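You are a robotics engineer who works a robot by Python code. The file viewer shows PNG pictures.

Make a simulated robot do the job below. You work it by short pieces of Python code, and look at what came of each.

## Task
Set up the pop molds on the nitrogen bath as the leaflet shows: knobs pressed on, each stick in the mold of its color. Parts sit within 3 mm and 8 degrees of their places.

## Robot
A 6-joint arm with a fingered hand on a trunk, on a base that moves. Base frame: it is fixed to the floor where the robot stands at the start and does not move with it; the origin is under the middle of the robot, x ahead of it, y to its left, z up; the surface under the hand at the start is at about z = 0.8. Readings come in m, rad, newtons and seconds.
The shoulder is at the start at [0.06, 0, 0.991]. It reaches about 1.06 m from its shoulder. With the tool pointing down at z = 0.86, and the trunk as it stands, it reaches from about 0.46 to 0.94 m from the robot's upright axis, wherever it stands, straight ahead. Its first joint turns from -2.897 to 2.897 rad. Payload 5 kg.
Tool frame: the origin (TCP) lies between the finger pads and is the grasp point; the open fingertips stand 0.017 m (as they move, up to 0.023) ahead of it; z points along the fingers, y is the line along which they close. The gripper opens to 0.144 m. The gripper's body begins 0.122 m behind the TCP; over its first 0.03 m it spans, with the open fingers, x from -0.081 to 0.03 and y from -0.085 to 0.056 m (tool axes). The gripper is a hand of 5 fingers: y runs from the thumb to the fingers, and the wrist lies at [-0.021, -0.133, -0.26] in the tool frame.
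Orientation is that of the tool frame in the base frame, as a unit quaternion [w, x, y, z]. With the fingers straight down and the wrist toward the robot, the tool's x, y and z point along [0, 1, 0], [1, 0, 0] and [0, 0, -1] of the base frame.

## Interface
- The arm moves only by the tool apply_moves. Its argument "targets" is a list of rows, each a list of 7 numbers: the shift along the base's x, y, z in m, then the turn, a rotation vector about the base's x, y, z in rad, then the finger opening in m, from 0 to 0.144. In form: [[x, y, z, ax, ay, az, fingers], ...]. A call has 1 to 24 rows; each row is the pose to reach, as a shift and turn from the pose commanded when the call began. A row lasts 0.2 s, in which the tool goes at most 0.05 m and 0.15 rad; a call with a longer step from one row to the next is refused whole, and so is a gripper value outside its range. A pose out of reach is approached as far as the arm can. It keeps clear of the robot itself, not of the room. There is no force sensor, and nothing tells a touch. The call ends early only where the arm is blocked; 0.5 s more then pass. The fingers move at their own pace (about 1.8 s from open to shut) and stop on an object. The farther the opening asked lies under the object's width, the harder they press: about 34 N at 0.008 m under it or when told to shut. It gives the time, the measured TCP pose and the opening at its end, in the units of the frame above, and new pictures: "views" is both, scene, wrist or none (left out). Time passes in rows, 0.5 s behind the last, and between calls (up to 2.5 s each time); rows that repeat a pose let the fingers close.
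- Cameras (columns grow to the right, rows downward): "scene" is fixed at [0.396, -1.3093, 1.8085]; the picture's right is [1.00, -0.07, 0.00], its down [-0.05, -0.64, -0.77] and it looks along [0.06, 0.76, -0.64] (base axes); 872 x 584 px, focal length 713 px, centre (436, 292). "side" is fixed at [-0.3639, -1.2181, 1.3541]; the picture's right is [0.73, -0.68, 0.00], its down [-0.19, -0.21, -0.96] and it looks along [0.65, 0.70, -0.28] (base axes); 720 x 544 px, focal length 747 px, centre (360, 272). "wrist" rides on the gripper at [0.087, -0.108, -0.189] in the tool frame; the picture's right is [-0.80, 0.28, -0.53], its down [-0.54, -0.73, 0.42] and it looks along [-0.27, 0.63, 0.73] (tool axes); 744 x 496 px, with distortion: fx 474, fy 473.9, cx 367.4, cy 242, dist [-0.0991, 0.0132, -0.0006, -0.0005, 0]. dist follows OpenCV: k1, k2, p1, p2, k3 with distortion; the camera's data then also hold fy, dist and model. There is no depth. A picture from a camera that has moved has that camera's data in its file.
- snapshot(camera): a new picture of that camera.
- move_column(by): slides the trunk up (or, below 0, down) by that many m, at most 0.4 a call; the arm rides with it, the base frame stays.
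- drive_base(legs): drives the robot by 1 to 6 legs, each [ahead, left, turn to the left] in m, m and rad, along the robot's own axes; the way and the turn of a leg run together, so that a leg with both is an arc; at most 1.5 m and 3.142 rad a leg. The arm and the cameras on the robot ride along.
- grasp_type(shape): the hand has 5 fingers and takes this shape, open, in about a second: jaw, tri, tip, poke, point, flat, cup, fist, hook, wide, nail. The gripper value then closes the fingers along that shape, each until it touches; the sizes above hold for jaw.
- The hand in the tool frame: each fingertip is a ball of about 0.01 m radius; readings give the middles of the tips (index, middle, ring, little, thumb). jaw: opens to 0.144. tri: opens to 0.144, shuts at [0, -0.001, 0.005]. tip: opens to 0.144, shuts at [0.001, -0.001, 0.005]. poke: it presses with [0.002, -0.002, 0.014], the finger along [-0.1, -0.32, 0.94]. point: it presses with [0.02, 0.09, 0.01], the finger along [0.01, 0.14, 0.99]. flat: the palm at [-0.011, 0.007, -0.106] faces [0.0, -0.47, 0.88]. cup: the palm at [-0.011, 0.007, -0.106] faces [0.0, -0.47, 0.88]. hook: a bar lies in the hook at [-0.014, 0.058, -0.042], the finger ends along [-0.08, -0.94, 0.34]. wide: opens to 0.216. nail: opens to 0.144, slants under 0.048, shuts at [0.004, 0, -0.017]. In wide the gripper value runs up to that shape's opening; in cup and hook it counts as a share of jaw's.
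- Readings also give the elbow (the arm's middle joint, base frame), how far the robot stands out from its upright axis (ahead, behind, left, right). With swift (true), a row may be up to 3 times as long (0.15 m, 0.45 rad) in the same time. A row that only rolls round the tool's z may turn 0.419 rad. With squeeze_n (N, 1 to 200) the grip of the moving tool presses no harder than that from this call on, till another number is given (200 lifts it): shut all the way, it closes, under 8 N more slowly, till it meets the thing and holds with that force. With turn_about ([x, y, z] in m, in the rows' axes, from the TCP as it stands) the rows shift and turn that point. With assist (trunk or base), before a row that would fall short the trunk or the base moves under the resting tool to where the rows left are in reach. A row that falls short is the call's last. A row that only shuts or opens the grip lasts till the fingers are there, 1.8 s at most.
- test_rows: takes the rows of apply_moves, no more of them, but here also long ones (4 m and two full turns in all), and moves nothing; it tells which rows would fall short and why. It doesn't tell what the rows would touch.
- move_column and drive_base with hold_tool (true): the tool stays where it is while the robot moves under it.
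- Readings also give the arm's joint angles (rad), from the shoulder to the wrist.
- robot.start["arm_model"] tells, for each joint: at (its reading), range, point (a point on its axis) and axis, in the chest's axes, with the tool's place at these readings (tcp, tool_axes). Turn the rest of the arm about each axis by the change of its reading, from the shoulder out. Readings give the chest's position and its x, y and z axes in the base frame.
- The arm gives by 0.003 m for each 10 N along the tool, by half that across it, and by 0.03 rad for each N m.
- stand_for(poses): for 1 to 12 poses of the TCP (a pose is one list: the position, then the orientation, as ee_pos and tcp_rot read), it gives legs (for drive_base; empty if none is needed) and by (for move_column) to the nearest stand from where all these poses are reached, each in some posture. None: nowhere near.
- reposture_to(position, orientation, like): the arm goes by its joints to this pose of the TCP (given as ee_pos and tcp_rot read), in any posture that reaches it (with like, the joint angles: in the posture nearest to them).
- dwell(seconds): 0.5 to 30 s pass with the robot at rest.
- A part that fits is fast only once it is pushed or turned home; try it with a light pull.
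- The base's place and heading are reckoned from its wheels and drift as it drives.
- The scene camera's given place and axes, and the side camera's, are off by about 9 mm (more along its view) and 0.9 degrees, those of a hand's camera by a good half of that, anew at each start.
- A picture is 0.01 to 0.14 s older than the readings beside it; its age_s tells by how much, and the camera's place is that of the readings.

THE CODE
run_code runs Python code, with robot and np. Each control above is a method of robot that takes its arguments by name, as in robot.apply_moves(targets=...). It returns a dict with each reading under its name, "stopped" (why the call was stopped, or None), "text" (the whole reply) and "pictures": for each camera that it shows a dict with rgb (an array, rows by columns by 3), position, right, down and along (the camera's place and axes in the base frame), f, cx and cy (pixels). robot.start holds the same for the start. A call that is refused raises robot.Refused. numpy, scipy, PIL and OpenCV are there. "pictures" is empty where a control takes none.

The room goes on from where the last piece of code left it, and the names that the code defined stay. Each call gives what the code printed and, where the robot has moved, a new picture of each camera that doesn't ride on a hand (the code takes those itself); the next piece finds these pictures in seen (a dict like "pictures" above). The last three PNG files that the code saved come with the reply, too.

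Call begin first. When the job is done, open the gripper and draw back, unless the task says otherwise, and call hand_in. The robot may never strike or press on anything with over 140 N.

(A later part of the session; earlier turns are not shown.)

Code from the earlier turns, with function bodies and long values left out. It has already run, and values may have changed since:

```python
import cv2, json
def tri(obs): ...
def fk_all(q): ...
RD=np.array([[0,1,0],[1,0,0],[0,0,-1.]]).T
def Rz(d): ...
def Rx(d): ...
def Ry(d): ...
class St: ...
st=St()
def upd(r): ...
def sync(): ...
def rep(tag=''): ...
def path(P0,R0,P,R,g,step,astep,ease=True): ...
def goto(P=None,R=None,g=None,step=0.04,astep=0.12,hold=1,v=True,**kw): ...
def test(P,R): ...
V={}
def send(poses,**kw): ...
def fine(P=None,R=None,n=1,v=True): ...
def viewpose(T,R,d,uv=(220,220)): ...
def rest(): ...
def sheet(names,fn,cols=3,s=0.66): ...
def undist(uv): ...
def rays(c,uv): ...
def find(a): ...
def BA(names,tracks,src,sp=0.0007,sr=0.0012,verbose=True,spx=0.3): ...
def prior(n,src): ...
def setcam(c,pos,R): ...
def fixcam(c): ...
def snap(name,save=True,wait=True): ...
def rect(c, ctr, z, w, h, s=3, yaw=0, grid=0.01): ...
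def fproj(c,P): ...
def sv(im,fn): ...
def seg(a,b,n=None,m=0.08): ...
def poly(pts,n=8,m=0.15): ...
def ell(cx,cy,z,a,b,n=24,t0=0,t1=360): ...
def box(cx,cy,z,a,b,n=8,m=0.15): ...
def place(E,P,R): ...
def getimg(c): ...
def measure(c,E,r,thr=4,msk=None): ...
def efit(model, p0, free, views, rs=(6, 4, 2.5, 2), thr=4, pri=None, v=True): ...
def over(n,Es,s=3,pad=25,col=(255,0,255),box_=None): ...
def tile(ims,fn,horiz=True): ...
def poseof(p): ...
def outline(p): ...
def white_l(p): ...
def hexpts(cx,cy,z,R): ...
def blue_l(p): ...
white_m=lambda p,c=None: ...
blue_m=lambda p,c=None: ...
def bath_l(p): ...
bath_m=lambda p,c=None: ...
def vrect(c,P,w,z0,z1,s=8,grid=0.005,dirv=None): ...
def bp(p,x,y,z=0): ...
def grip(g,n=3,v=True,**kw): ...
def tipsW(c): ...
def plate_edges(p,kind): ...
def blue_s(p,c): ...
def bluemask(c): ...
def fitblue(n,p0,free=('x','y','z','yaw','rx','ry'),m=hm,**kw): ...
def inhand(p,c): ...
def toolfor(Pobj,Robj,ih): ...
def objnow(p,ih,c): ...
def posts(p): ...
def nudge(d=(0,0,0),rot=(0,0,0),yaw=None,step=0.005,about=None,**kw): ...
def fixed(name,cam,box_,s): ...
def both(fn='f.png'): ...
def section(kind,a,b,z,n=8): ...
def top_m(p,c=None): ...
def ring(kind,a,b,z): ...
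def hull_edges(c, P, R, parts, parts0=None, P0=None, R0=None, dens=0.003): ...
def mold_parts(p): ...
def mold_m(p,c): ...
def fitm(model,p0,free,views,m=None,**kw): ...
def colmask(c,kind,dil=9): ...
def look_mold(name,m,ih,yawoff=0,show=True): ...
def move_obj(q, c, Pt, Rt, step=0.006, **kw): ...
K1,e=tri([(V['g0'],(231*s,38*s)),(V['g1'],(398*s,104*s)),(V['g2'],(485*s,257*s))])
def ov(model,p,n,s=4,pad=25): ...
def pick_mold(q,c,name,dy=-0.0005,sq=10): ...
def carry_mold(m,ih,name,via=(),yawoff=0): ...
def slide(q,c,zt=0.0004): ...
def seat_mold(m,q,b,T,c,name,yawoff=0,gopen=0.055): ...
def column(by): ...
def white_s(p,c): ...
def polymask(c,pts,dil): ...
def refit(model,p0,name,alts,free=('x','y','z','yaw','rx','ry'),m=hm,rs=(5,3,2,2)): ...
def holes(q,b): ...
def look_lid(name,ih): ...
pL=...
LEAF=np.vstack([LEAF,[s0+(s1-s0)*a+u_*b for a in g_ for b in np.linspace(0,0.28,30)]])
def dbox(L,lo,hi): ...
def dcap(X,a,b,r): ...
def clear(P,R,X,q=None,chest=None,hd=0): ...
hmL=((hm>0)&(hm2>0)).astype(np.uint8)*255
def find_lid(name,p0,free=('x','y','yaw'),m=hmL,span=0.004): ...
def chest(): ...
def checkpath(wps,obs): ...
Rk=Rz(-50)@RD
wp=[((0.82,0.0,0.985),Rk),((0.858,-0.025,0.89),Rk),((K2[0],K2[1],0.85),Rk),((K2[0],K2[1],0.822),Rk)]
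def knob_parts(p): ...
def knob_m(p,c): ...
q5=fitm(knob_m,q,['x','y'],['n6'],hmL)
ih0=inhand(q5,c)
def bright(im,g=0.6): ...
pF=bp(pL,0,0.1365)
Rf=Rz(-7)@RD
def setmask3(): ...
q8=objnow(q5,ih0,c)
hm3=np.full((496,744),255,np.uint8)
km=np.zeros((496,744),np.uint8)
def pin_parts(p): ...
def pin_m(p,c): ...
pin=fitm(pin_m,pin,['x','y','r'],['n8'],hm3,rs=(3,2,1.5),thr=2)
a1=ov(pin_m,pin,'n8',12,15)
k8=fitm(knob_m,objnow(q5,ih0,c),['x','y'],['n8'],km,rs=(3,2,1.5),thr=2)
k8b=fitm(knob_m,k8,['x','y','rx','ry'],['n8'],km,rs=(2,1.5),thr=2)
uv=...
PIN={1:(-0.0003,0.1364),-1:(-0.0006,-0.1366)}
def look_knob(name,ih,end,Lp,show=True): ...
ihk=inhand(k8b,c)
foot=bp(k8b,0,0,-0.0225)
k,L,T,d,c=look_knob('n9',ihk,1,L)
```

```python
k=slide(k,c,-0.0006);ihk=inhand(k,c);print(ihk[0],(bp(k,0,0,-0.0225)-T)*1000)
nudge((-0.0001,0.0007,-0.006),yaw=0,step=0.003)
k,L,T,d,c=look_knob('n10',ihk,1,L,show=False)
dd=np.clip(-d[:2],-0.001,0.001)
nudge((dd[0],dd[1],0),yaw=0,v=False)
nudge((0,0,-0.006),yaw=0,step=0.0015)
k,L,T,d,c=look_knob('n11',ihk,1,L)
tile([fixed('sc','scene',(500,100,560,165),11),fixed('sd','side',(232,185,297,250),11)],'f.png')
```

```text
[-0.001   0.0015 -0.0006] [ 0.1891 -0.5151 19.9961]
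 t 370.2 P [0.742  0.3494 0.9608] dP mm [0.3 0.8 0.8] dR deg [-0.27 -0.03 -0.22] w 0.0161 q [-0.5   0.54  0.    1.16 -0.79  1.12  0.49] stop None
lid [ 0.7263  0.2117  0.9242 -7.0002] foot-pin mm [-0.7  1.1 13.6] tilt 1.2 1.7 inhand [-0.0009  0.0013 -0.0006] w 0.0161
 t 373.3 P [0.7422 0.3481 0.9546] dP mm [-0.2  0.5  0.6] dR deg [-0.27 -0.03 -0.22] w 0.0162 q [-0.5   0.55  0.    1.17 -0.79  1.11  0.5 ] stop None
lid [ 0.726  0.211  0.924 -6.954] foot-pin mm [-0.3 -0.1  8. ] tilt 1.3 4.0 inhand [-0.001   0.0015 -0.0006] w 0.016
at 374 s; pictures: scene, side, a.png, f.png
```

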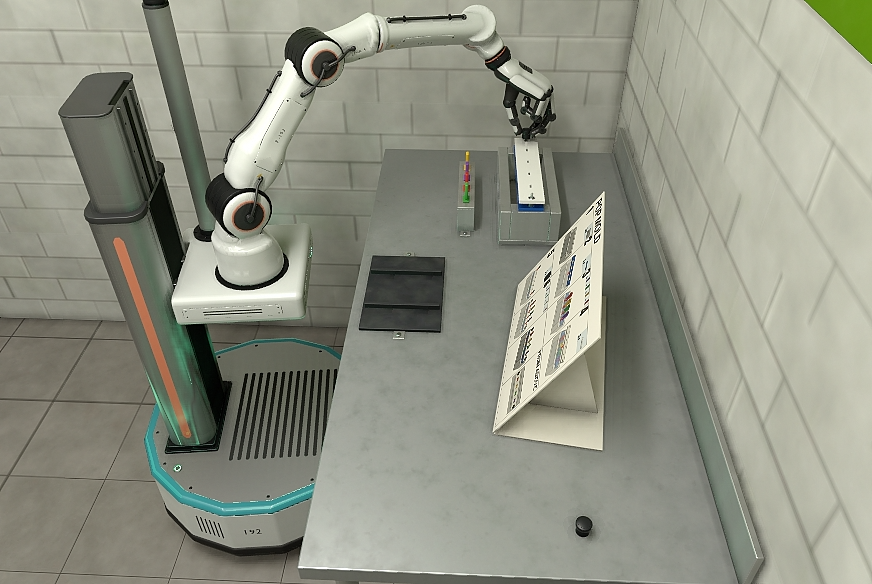

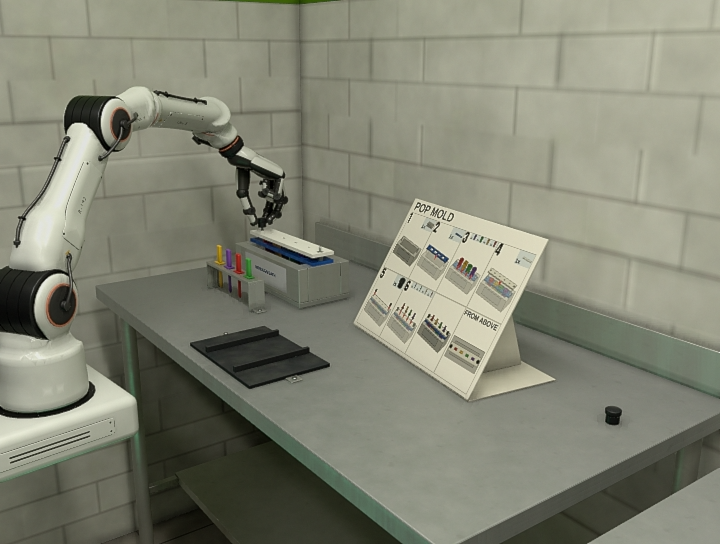

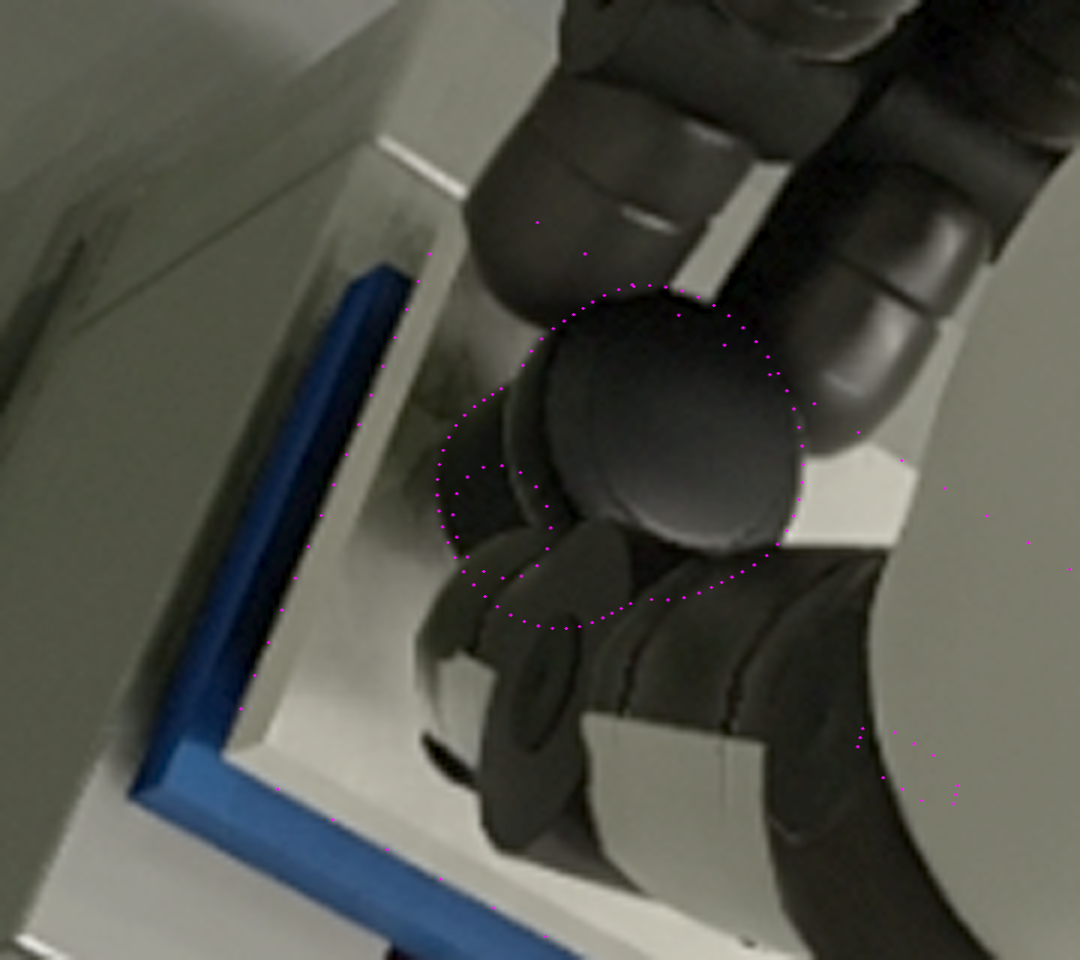

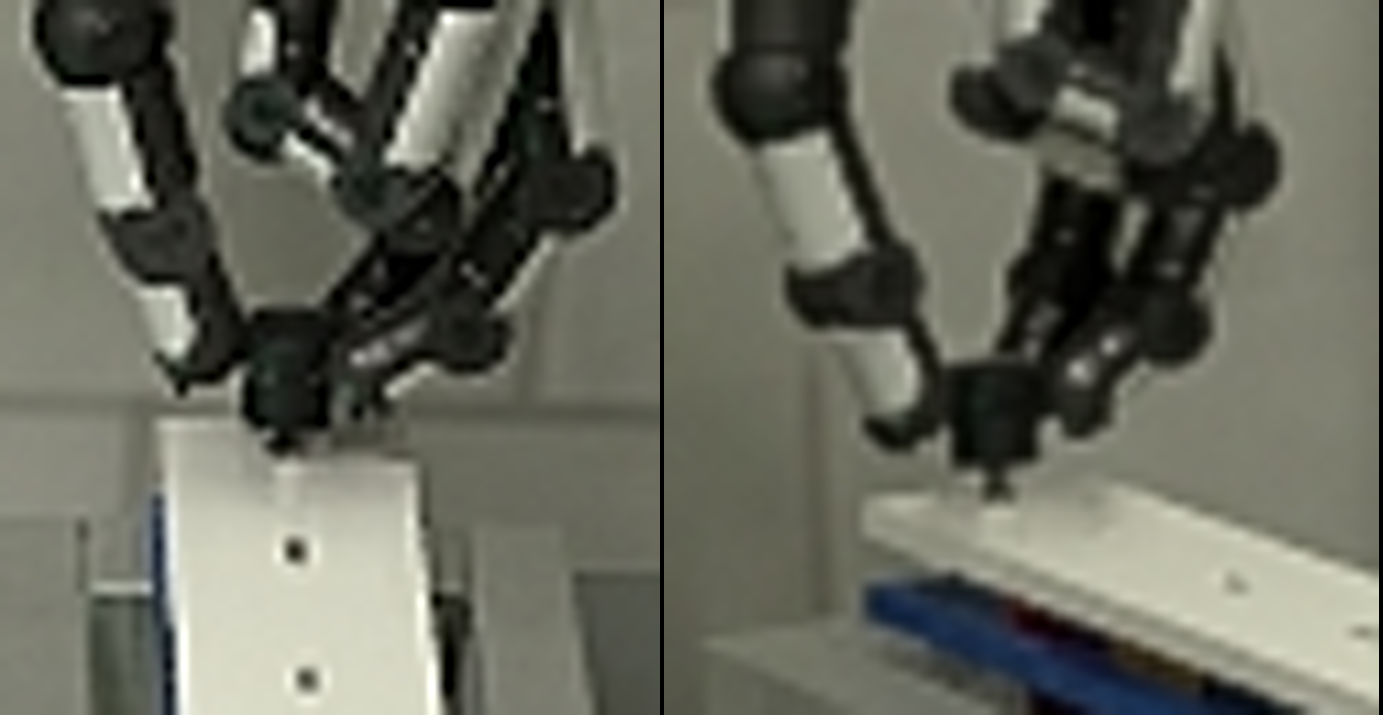

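```python
nudge((0,0,-0.004),yaw=0,step=0.0015)
k,L,T,d,c=look_knob('n12',ihk,1,L,show=False);print(st.last['fingertips'])
nudge((0,0,-0.005),yaw=0,step=0.0015)
k,L,T,d,c=look_knob('n13',ihk,1,L);print(st.last['fingertips'])
tile([fixed('sc','scene',(500,100,560,165),11),fixed('sd','side',(232,185,297,250),11)],'f.png')
```

```text
t 375.1 P [0.7429 0.3475 0.9495] dP mm [ 0.5 -0.1 -0.5] dR deg [-0.27 -0.03 -0.22] w 0.016 q [-0.5   0.55  0.    1.18 -0.79  1.1   0.51] stop None
lid [ 0.7271  0.2114  0.9236 -6.8776] foot-pin mm [-1.2  0.9  4.1] tilt 7.1 3.8 inhand [-0.0017  0.0022 -0.0006] w 0.016
[[0.0122, 0.0167, 0.0046], [-0.0128, 0.018, 0.0046], [-0.0352, -0.0056, -0.0925], [-0.0533, -0.0064, -0.1001], [0.0006, -0.0208, 0.004]]
 t 377.2 P [0.7423 0.3483 0.9454] dP mm [-0.1  0.7  0.4] dR deg [-0.27 -0.03 -0.22] w 0.016 q [-0.5   0.55  0.    1.19 -0.79  1.09  0.52] stop None
lid [ 0.7262  0.211   0.9233 -6.9417] foot-pin mm [-0.3 -0.2  0.4] tilt 1.4 2.6 inhand [-0.0012  0.0014 -0.0006] w 0.016
[[0.0122, 0.0167, 0.0046], [-0.0128, 0.018, 0.0046], [-0.0352, -0.0056, -0.0925], [-0.0533, -0.0064, -0.1001], [0.0006, -0.0208, 0.004]]
at 378 s; pictures: scene, side, a.png, f.png
```

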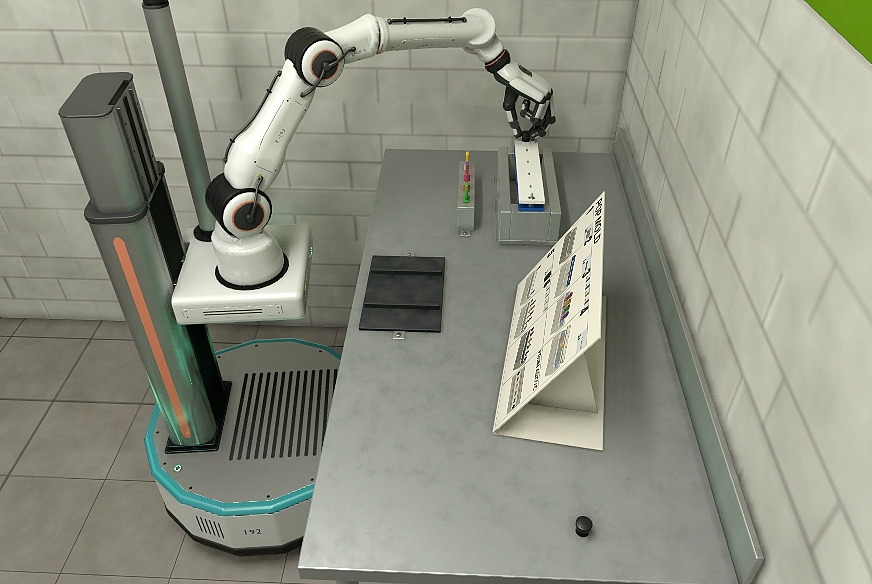

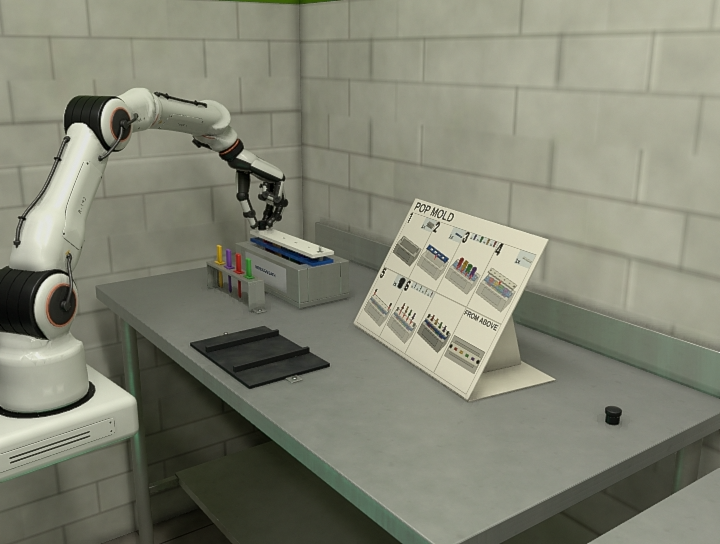

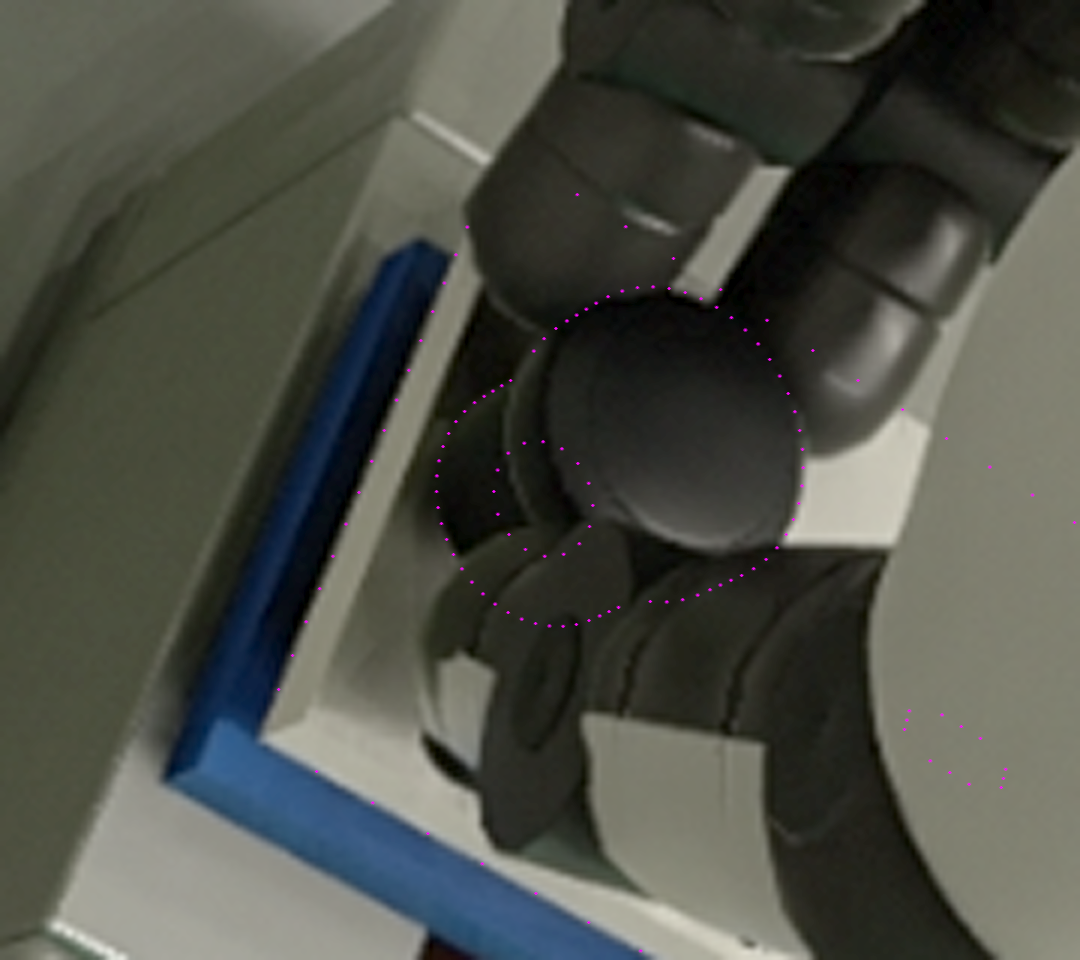

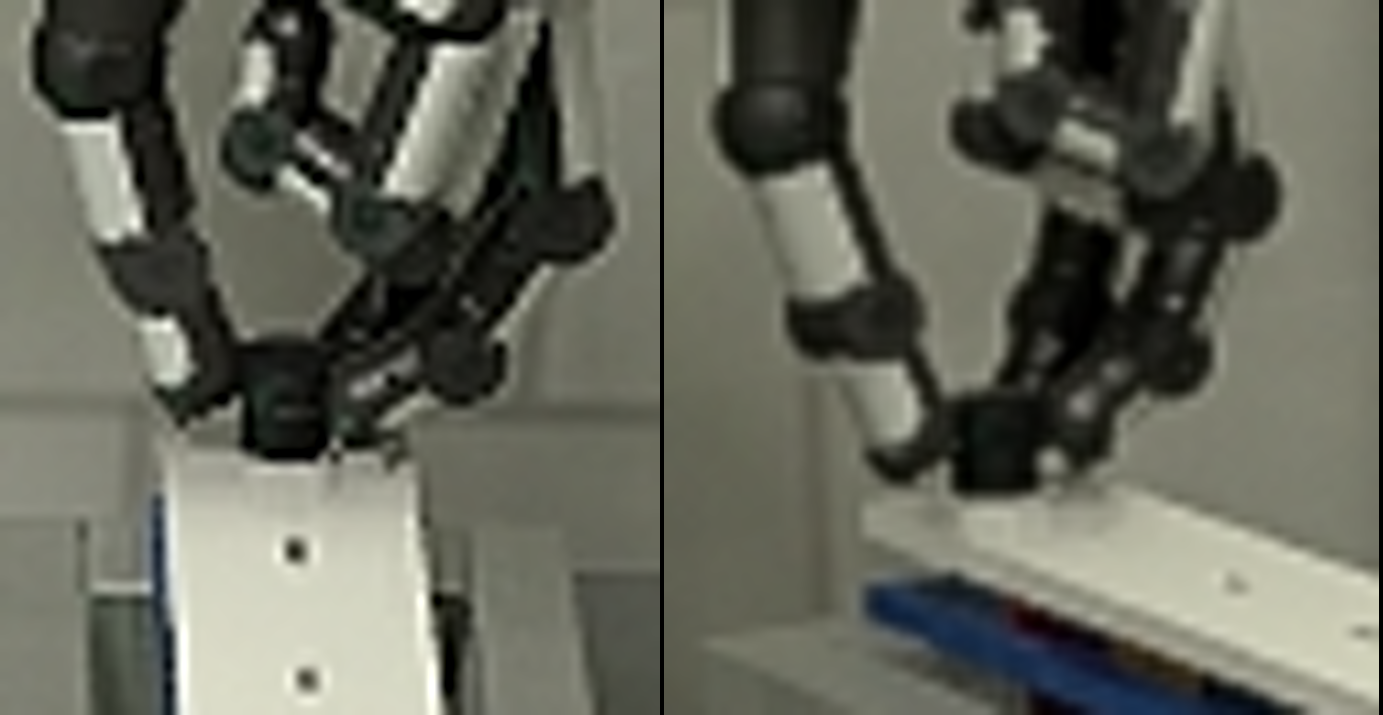

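```python
def lidpose(name,Lp,m=None):
    return fitm(white_s,Lp,['x','y','z','yaw','rx'],[name],hm3 if m is None else m,rs=(4,3,2,2),v=False)
def camz(name,Lp):
    c=V[name];L=lidpose(name,Lp);T=bp(L,0,0.136)
    print('  TCP over lid end %.1f mm'%((c['mP'][2]-T[2])*1000),'lid rx %.2f z %.4f'%(L['rx'],L['z']))
camz('n12',L);camz('n13',L)
for i in range(3):
    nudge((0,0,-0.002),yaw=0,step=0.001)
    k,L,T,d,c=look_knob('n14_%d'%i,ihk,1,L);camz('n14_%d'%i,L);print(st.last['fingertips'])
tile([fixed('sc','scene',(500,100,560,165),11),fixed('sd','side',(232,185,297,250),11)],'f.png')
```

```text
TCP over lid end 27.2 mm lid rx -0.29 z 0.9230
  TCP over lid end 24.0 mm lid rx -0.34 z 0.9225
 t 378.8 P [0.7441 0.3477 0.9456] dP mm [1.7 0.1 2.6] dR deg [-0.28 -0.19 -0.22] w 0.0164 q [-0.5   0.55  0.    1.19 -0.79  1.08  0.52] stop None
lid [ 0.7275  0.2108  0.9239 -6.9394] foot-pin mm [ 0.1 -0.2 -0.5] tilt 2.7 1.4 inhand [-0.002   0.0013 -0.0006] w 0.0164
  TCP over lid end 22.2 mm lid rx -0.16 z 0.9236
[[0.011, 0.0162, 0.0051], [-0.0128, 0.018, 0.0046], [-0.0352, -0.0056, -0.0925], [-0.0533, -0.0064, -0.1001], [0.0006, -0.0208, 0.004]]
 t 380.4 P [0.744  0.3478 0.9455] dP mm [1.6 0.2 4.5] dR deg [-0.28 -0.19 -0.22] w 0.0165 q [-0.5   0.55  0.    1.19 -0.79  1.08  0.53] stop None
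lid [ 0.7274  0.2109  0.9241 -6.9424] foot-pin mm [ 0.2 -0.4 -0.8] tilt 2.6 1.4 inhand [-0.0022  0.0014 -0.0006] w 0.0165
  TCP over lid end 22.3 mm lid rx -0.29 z 0.9237
[[0.011, 0.0162, 0.0051], [-0.0128, 0.018, 0.0046], [-0.0352, -0.0056, -0.0925], [-0.0533, -0.0064, -0.1001], [-0.0012, -0.0207, 0.0045]]
 t 382.0 P [0.7441 0.3472 0.9454] dP mm [ 1.7 -0.4  6.4] dR deg [-0.13 -0.36 -0.21] w 0.0163 q [-0.5   0.55  0.    1.19 -0.79  1.08  0.53] stop None
lid [ 0.7267  0.2107  0.924  -6.84  ] foot-pin mm [ 0.5 -0.6 -0.9] tilt 2.7 -0.3 inhand [-0.0021  0.0012 -0.0006] w 0.0163
  TCP over lid end 22.1 mm lid rx -0.33 z 0.9238
[[0.011, 0.0162, 0.0051], [-0.0114, 0.0183, 0.0049], [-0.0352, -0.0056, -0.0925], [-0.0533, -0.0064, -0.1001], [-0.0002, -0.0208, 0.0038]]
at 383 s; pictures: scene, side, a.png, f.png
```

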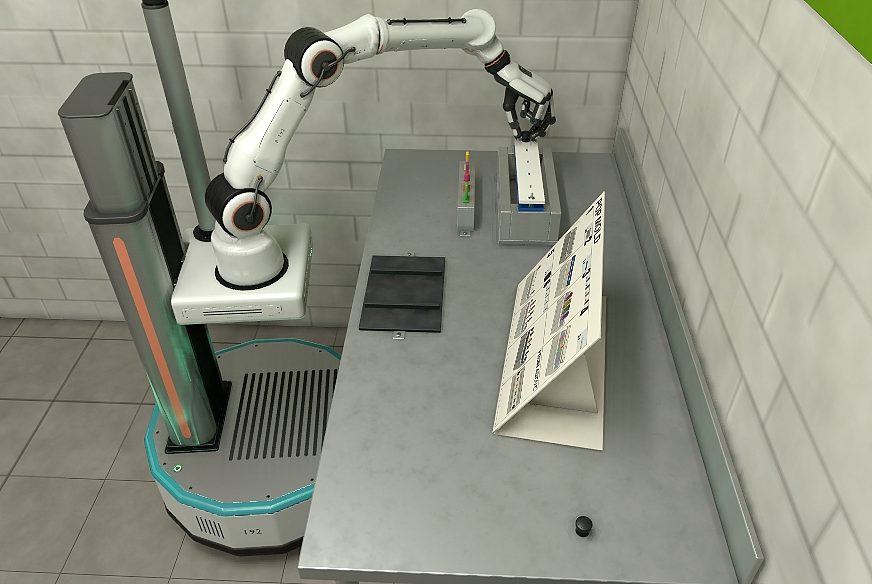

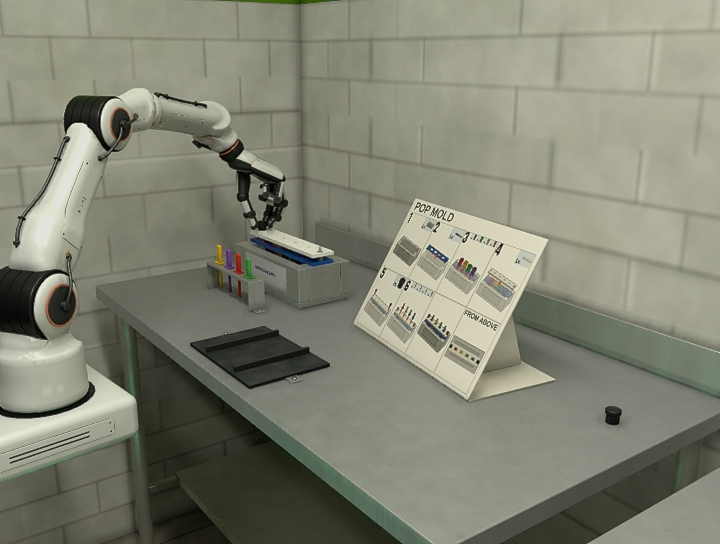

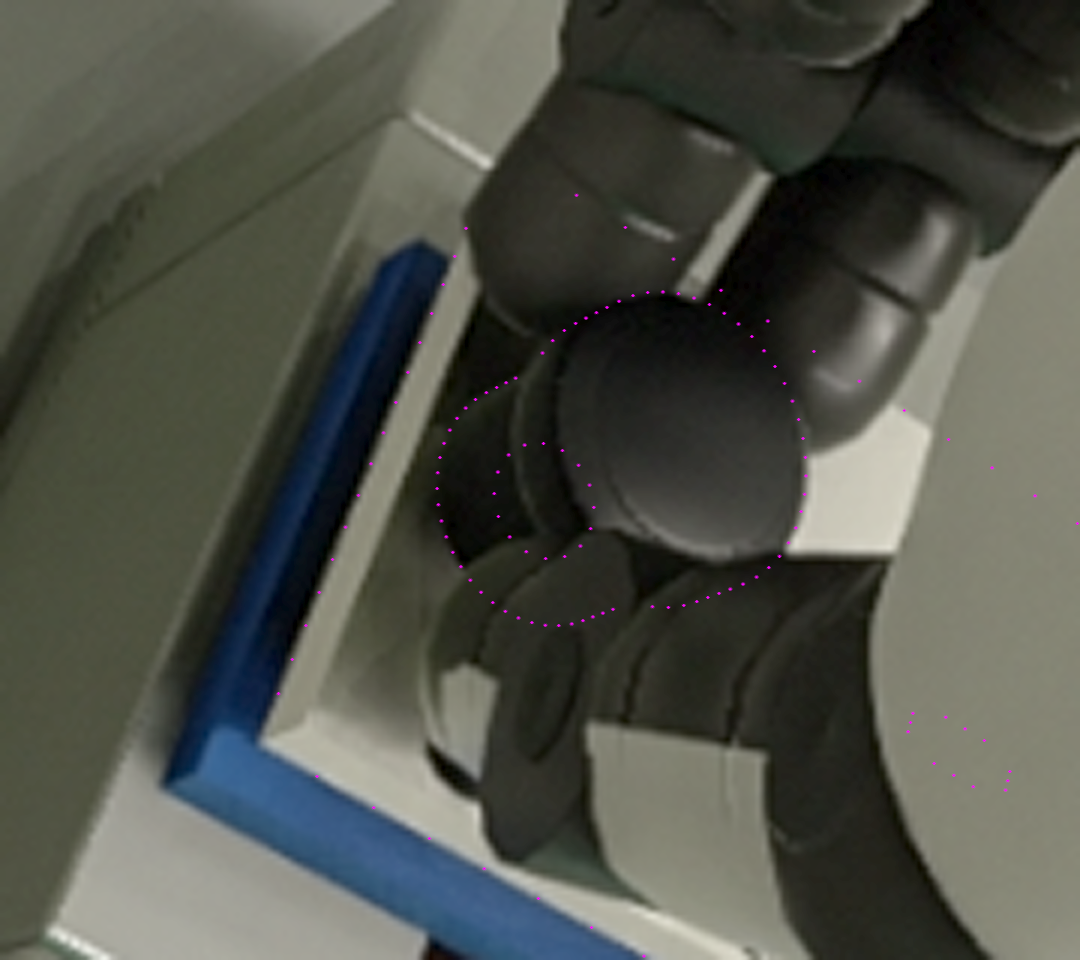

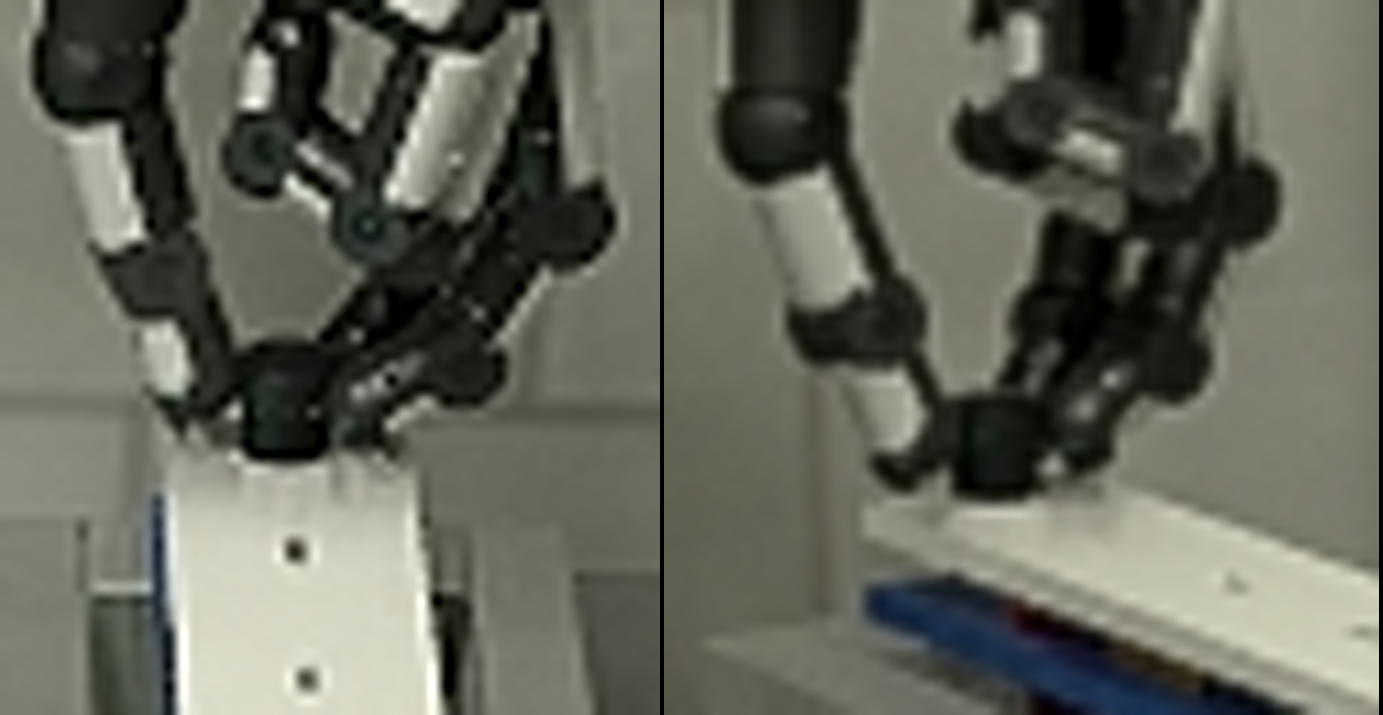

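```python
nudge((0,0,0.006),yaw=0,step=0.002)
grip(0.04,n=4)
goto(st.P+[0,0,0.035],step=0.008,v=False);c=snap('o1',save=False)
R=Rz(-7)@Ry(-22)@RD;P=viewpose(T+[0,0,0.01],R,0.27,(250,270));print(P,test(P,R))
goto(P+[0,0,0.02],R,v=False);goto(P);snap('o2',save=False)
def knob_on(views,end,Lp,m=hmL,show=True):
    out=[];ims=[]
    for n in views:
        L=fitm(white_s,Lp,['x','y','z','yaw'],[n],m,rs=(5,3,2,2),pri={'z':0.002},v=False);T=bp(L,*PIN[end])
        k=fitm(knob_m,dict(q5,x=T[0],y=T[1],z=T[2]+0.0235,rx=0,ry=0),['z'],[n],m,rs=(4,3,2),v=False)
        k2=fitm(knob_m,k,['x','y','z'],[n],m,rs=(2,2),v=False)
        print(n,'top over lid %.2f mm'%((k['z']-T[2])*1000),'free fit',((poseof(k2)[0]-T)*1000).round(1),'lid z',round(L['z'],4));ims.append(bright(ov(knob_m,k,n,6,30),0.7))
    if show: tile(ims,'a.png')
knob_on(['o1','o2'],1,L)
```

```text
t 383.8 P [0.7425 0.3477 0.9454] dP mm [0.1 0.1 0.4] dR deg [-0.28 -0.19 -0.05] w 0.016 q [-0.5   0.55  0.    1.18 -0.79  1.09  0.52] stop None
grip 0.04 -> 0.0394 [[0.013, 0.0304, 0.0062], [-0.0128, 0.0298, 0.006], [-0.0349, -0.0099, -0.0779], [-0.0516, -0.0127, -0.0874], [0.0001, -0.0315, 0.0045]]
[0.6946 0.2922 0.9648] every row is in reach
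fingertips at the last pose, as now bent (base frame): [[0.726, 0.302, 0.971], [0.723, 0.276, 0.97], [0.652, 0.262, 1.033], [0.644, 0.247, 1.041], [0.668, 0.295, 0.948]]
 t 390.7 P [0.6936 0.2939 0.9663] dP mm [-1.   1.7  1.5] dR deg [0.11 0.03 0.08] w 0.0394 q [-0.54  0.17  0.    1.84 -1.42  0.68  1.39] stop None
o1 top over lid 22.67 mm free fit [ 0.  -0.9 21.8] lid z 0.925
o2 top over lid 23.28 mm free fit [ 2.4 -0.9 21.3] lid z 0.9238
at 391 s; pictures: scene, side, a.png
```

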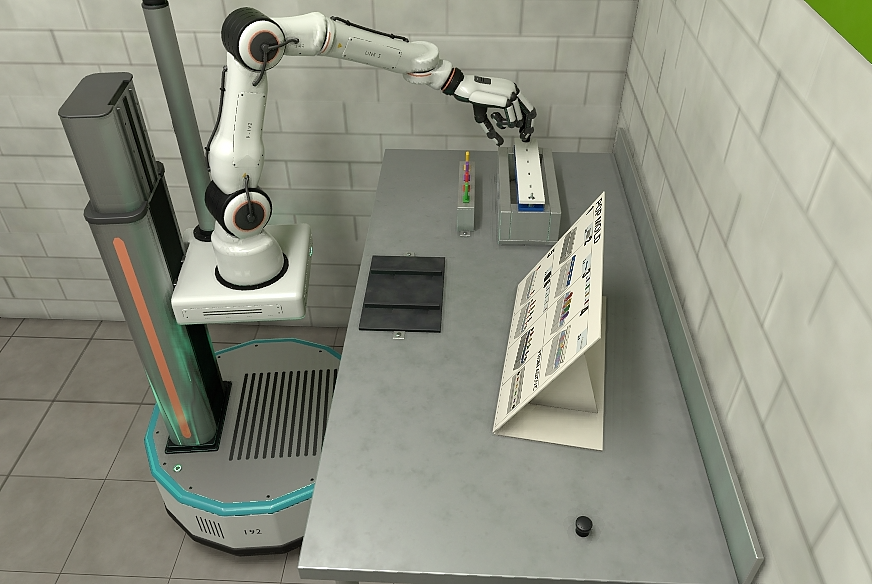

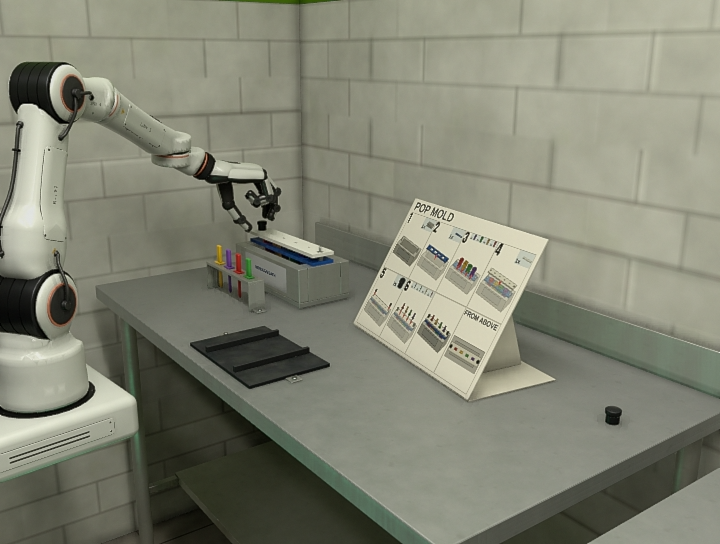

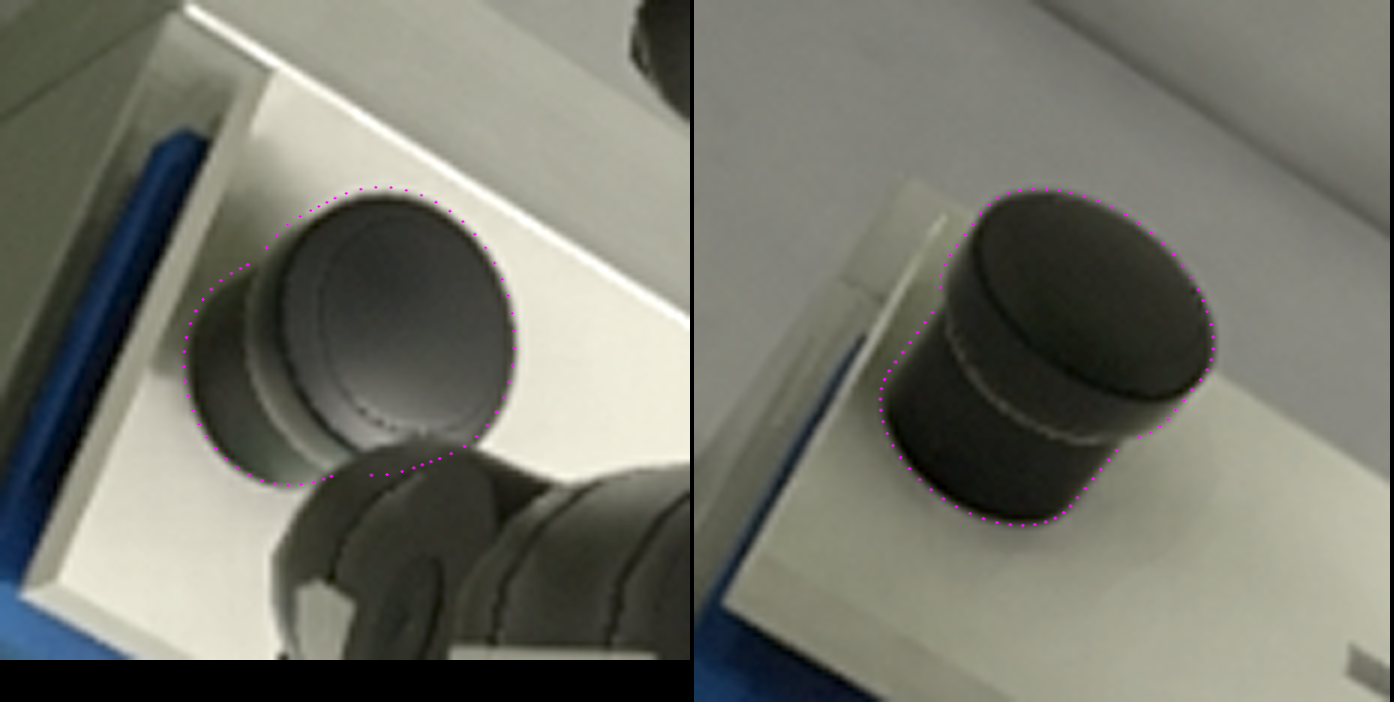

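```python
def pull_test(T,R,name,Lp,end):
    goto(T+[0,0,0.06],R,g=0.04,step=0.02,v=False)
    goto(T+[0,0,0.045],step=0.008,v=False);c=snap(name+'0',save=False)
    L=fitm(white_s,Lp,['x','y','z','yaw'],[name+'0'],hmL,rs=(5,3,2,2),pri={'z':0.002},v=False);T=bp(L,*PIN[end])
    d=T+[0,0,0.0232]-c['mP'];print(d)
    goto(st.P+d,step=0.005)
    grip(0.0,n=4,squeeze_n=10)
    c0=snap(name+'1',save=False);z0=st.mP[2]
    def shift(a,b,box_):
        x0,y0,x1,y1=box_;A=cv2.cvtColor(a['rgb'],cv2.COLOR_RGB2GRAY).astype(np.float32);B=cv2.cvtColor(b['rgb'],cv2.COLOR_RGB2GRAY).astype(np.float32)
        W=np.eye(2,3,dtype=np.float32);m=np.zeros(A.shape,np.uint8);m[y0:y1,x0:x1]=1
        try: return cv2.findTransformECC(A,B,W,cv2.MOTION_TRANSLATION,(3,100,1e-5),m,3)[1][:,2].round(2)
        except Exception as e: return None
    for i in range(3):
        goto(st.P+[0,0,0.001],step=0.001,v=False);c=snap(name+'%d'%(i+2),save=False)
        print('raised',i+1,'mm; TCP rose %.1f'%((st.mP[2]-z0)*1000),'lid px',shift(c0,c,(255,320,315,425) if end==1 else (150,200,310,400)),'knob px',shift(c0,c,(335,325,382,358)),st.last['gripper_width'])
    tile([bright(cv2.resize(x['rgb'][290:420,260:410],None,fx=5,fy=5,interpolation=cv2.INTER_CUBIC),0.7) for x in (c0,c)],'a.png')
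    goto(st.P-[0,0,0.003],step=0.001);return T
T=pull_test(T,Rf,'pu',L,1)
```

```text
[ 0.0013 -0.0004 -0.0213]
 t 396.0 P [0.7446 0.3461 0.9453] dP mm [ 0.7  0.4 -2.6] dR deg [ 0.08 -0.09  0.03] w 0.0394 q [-0.48  0.54  0.    1.2  -0.73  1.05  0.52] stop None
grip 0.0 -> 0.0165 [[0.0115, 0.0143, 0.0064], [-0.0133, 0.0164, 0.0041], [-0.0356, -0.0094, -0.0861], [-0.0506, -0.0112, -0.0951], [0.0003, -0.0228, 0.004]]
raised 1 mm; TCP rose 1.4 lid px [ 0.07 -0.96] knob px [-0.24 -0.76] 0.0168
raised 2 mm; TCP rose 1.5 lid px [ 0.   -0.58] knob px [-0.05 -0.82] 0.0168
raised 3 mm; TCP rose 1.8 lid px [-0.27 -0.15] knob px [-0.05 -1.05] 0.0168
 t 404.1 P [0.7439 0.3481 0.9466] dP mm [-0.   2.4 -1.3] dR deg [-0.01 -0.16  0.03] w 0.0171 q [-0.48  0.53  0.    1.2  -0.73  1.05  0.52] stop None
at 404 s; pictures: scene, side, a.png
```

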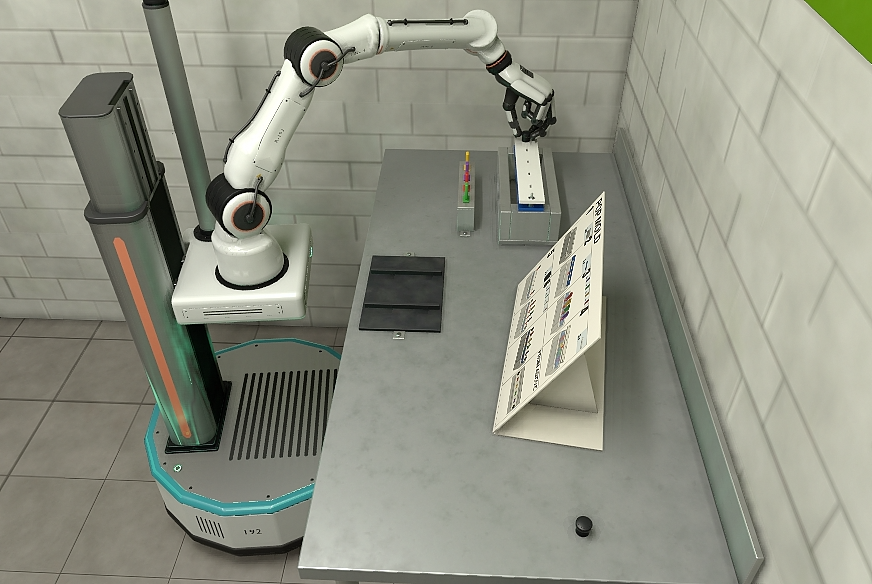

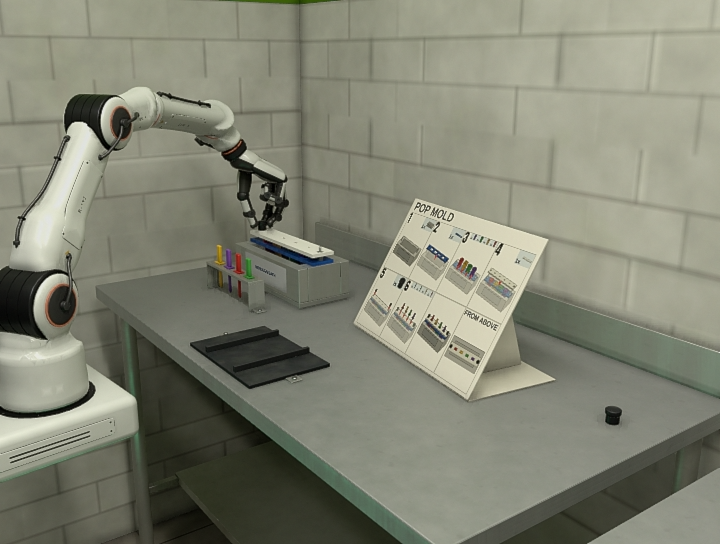

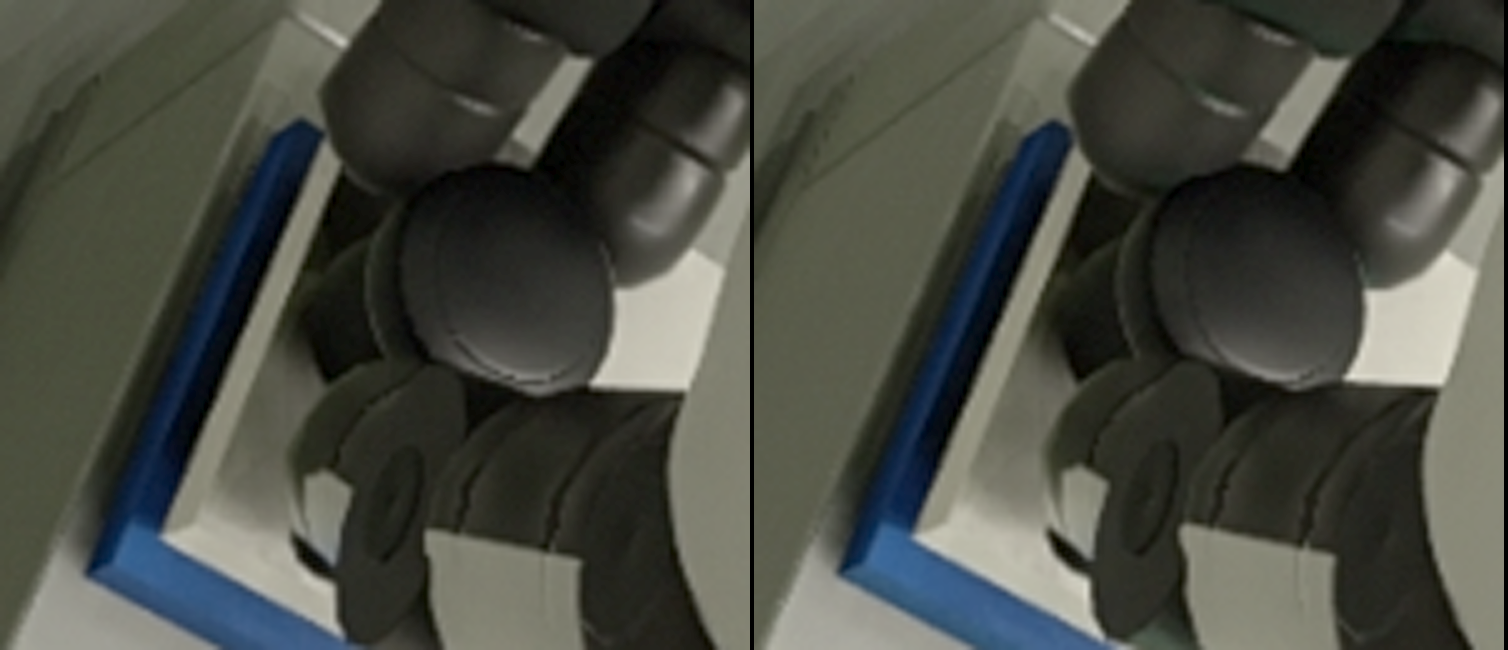

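```python
grip(0.04,n=4)
goto(st.P+[0,0,0.05],step=0.01,v=False)
goto((0.53,0.05,1.05),Rz(-10)@RD,v=False)
r=upd(robot.drive_base(legs=[[-0.035,-0.30,0]]));sync();print(r['text'])
Rk1=Rz(-15)@RD
wp=[((0.46,-0.5,1.0),Rz(-20)@RD),((0.56,-0.70,0.95),Rk1),((0.64,-0.71,0.89),Rk1),((K1[0],K1[1],0.85),Rk1),((K1[0],K1[1],0.822),Rk1)]
checkpath(wp,[LEAF])
```

```text
grip 0.04 -> 0.0401 [[0.0132, 0.0303, 0.006], [-0.0134, 0.03, 0.0058], [-0.0345, -0.0099, -0.0779], [-0.0515, -0.0116, -0.0881], [-0.0001, -0.0317, 0.0041]]
time: 413.8
ee_pos: [0.4931, -0.2553, 1.0489]
tcp_rot: [0.001, 0.766, 0.643, 0.001]
gripper_width: 0.0403
shape: tri
fingertips: [[0.0132, 0.0303, 0.006], [-0.0134, 0.03, 0.0058], [-0.0345, -0.0099, -0.0779], [-0.0515, -0.0116, -0.0881], [-0.0001, -0.0317, 0.0041]]
joint angles: [-0.005, -0.314, 0.0, 1.963, -0.403, 1.0, -0.038]
elbow: [-0.0547, -0.2538, 1.302]
trunk travel left (down, up): [-0.363, 0.227]
robot x, y, heading: [-0.0426, -0.2521, -0.006]
stands out: [0.618, 0.319, 0.319, 0.319]
chest position: [-0.0429, -0.253, 0.9531]
chest axes: [[1.0, -0.0056, -0.0004], [0.0056, 1.0, -0.0008], [0.0004, 0.0008, 1.0]]
[ 0.46 -0.5   1.  ] ik 0.0 clear [0.108] [ 0.61 -0.19  0.    1.97  0.01  0.87 -0.62]
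[ 0.56 -0.7   0.95] ik 0.0 clear [0.079] [ 0.81  0.44  0.    1.34  0.18  0.98 -1.02]
[ 0.64 -0.71  0.89] ik 0.0 clear [0.107] [ 0.73  0.67  0.    1.13  0.15  0.92 -0.92]
[ 0.6647 -0.7026  0.85  ] ik 0.0 clear [0.069] [ 0.7   0.75  0.    1.11  0.17  0.85 -0.89]
[ 0.6647 -0.7026  0.822 ] ik 0.0 clear [0.06] [ 0.7   0.77  0.    1.14  0.22  0.79 -0.9 ]
at 414 s; pictures: scene, side
```

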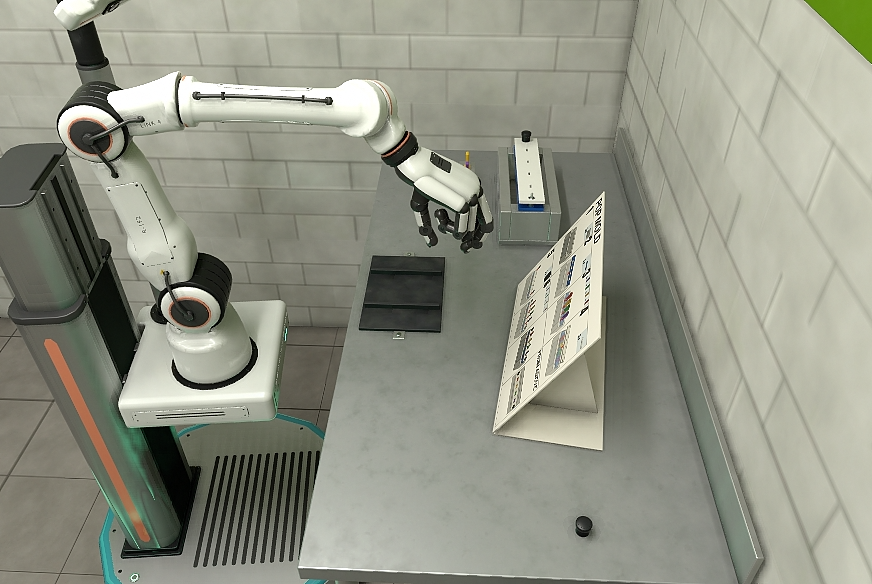

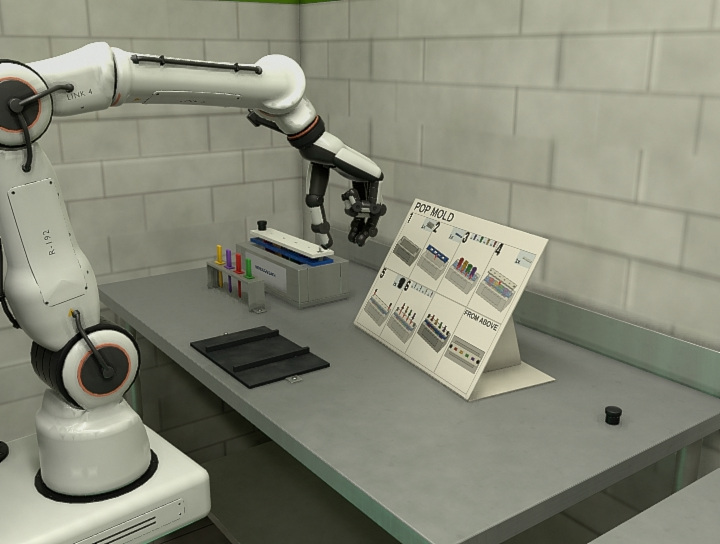

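```python
goto(*wp[0],g=0.045,v=False);goto(*wp[1],v=False);goto(*wp[2],step=0.02);c=snap('j1',save=False)
def grid_alts(sp,n=1): return [dict(x=a*sp,y=b*sp) for a in range(-n,n+1) for b in range(-n,n+1)]
k1=refit(knob_m,dict(q5,x=K1[0],y=K1[1],z=0.8228,rx=0,ry=0),'j1',grid_alts(0.004,2),('x','y'),hmL)
a1=bright(ov(knob_m,k1,'j1',6,40),0.7)
goto((k1['x'],k1['y'],0.852),step=0.012);c=snap('j2',save=False)
k1=fitm(knob_m,k1,['x','y'],['j2'],hmL)
tile([a1,bright(ov(knob_m,k1,'j2',6,40),0.7)],'a.png')
```

```text
t 421.2 P [ 0.6398 -0.7107  0.8898] dP mm [-0.2 -0.7 -0.2] dR deg [0.27 0.21 0.05] w 0.0437 q [ 0.73  0.67  0.    1.13  0.15  0.93 -0.92] stop None
score 60 {'x': 0.6662, 'y': -0.7058}
 t 423.6 P [ 0.6663 -0.7045  0.8531] dP mm [0.1 1.3 1.1] dR deg [0.18 0.14 0.05] w 0.0437 q [ 0.7   0.75  0.    1.09  0.16  0.87 -0.89] stop None
{'x': 0.6654, 'y': -0.7042} n 44 med 0.09
at 424 s; pictures: scene, side, a.png
```

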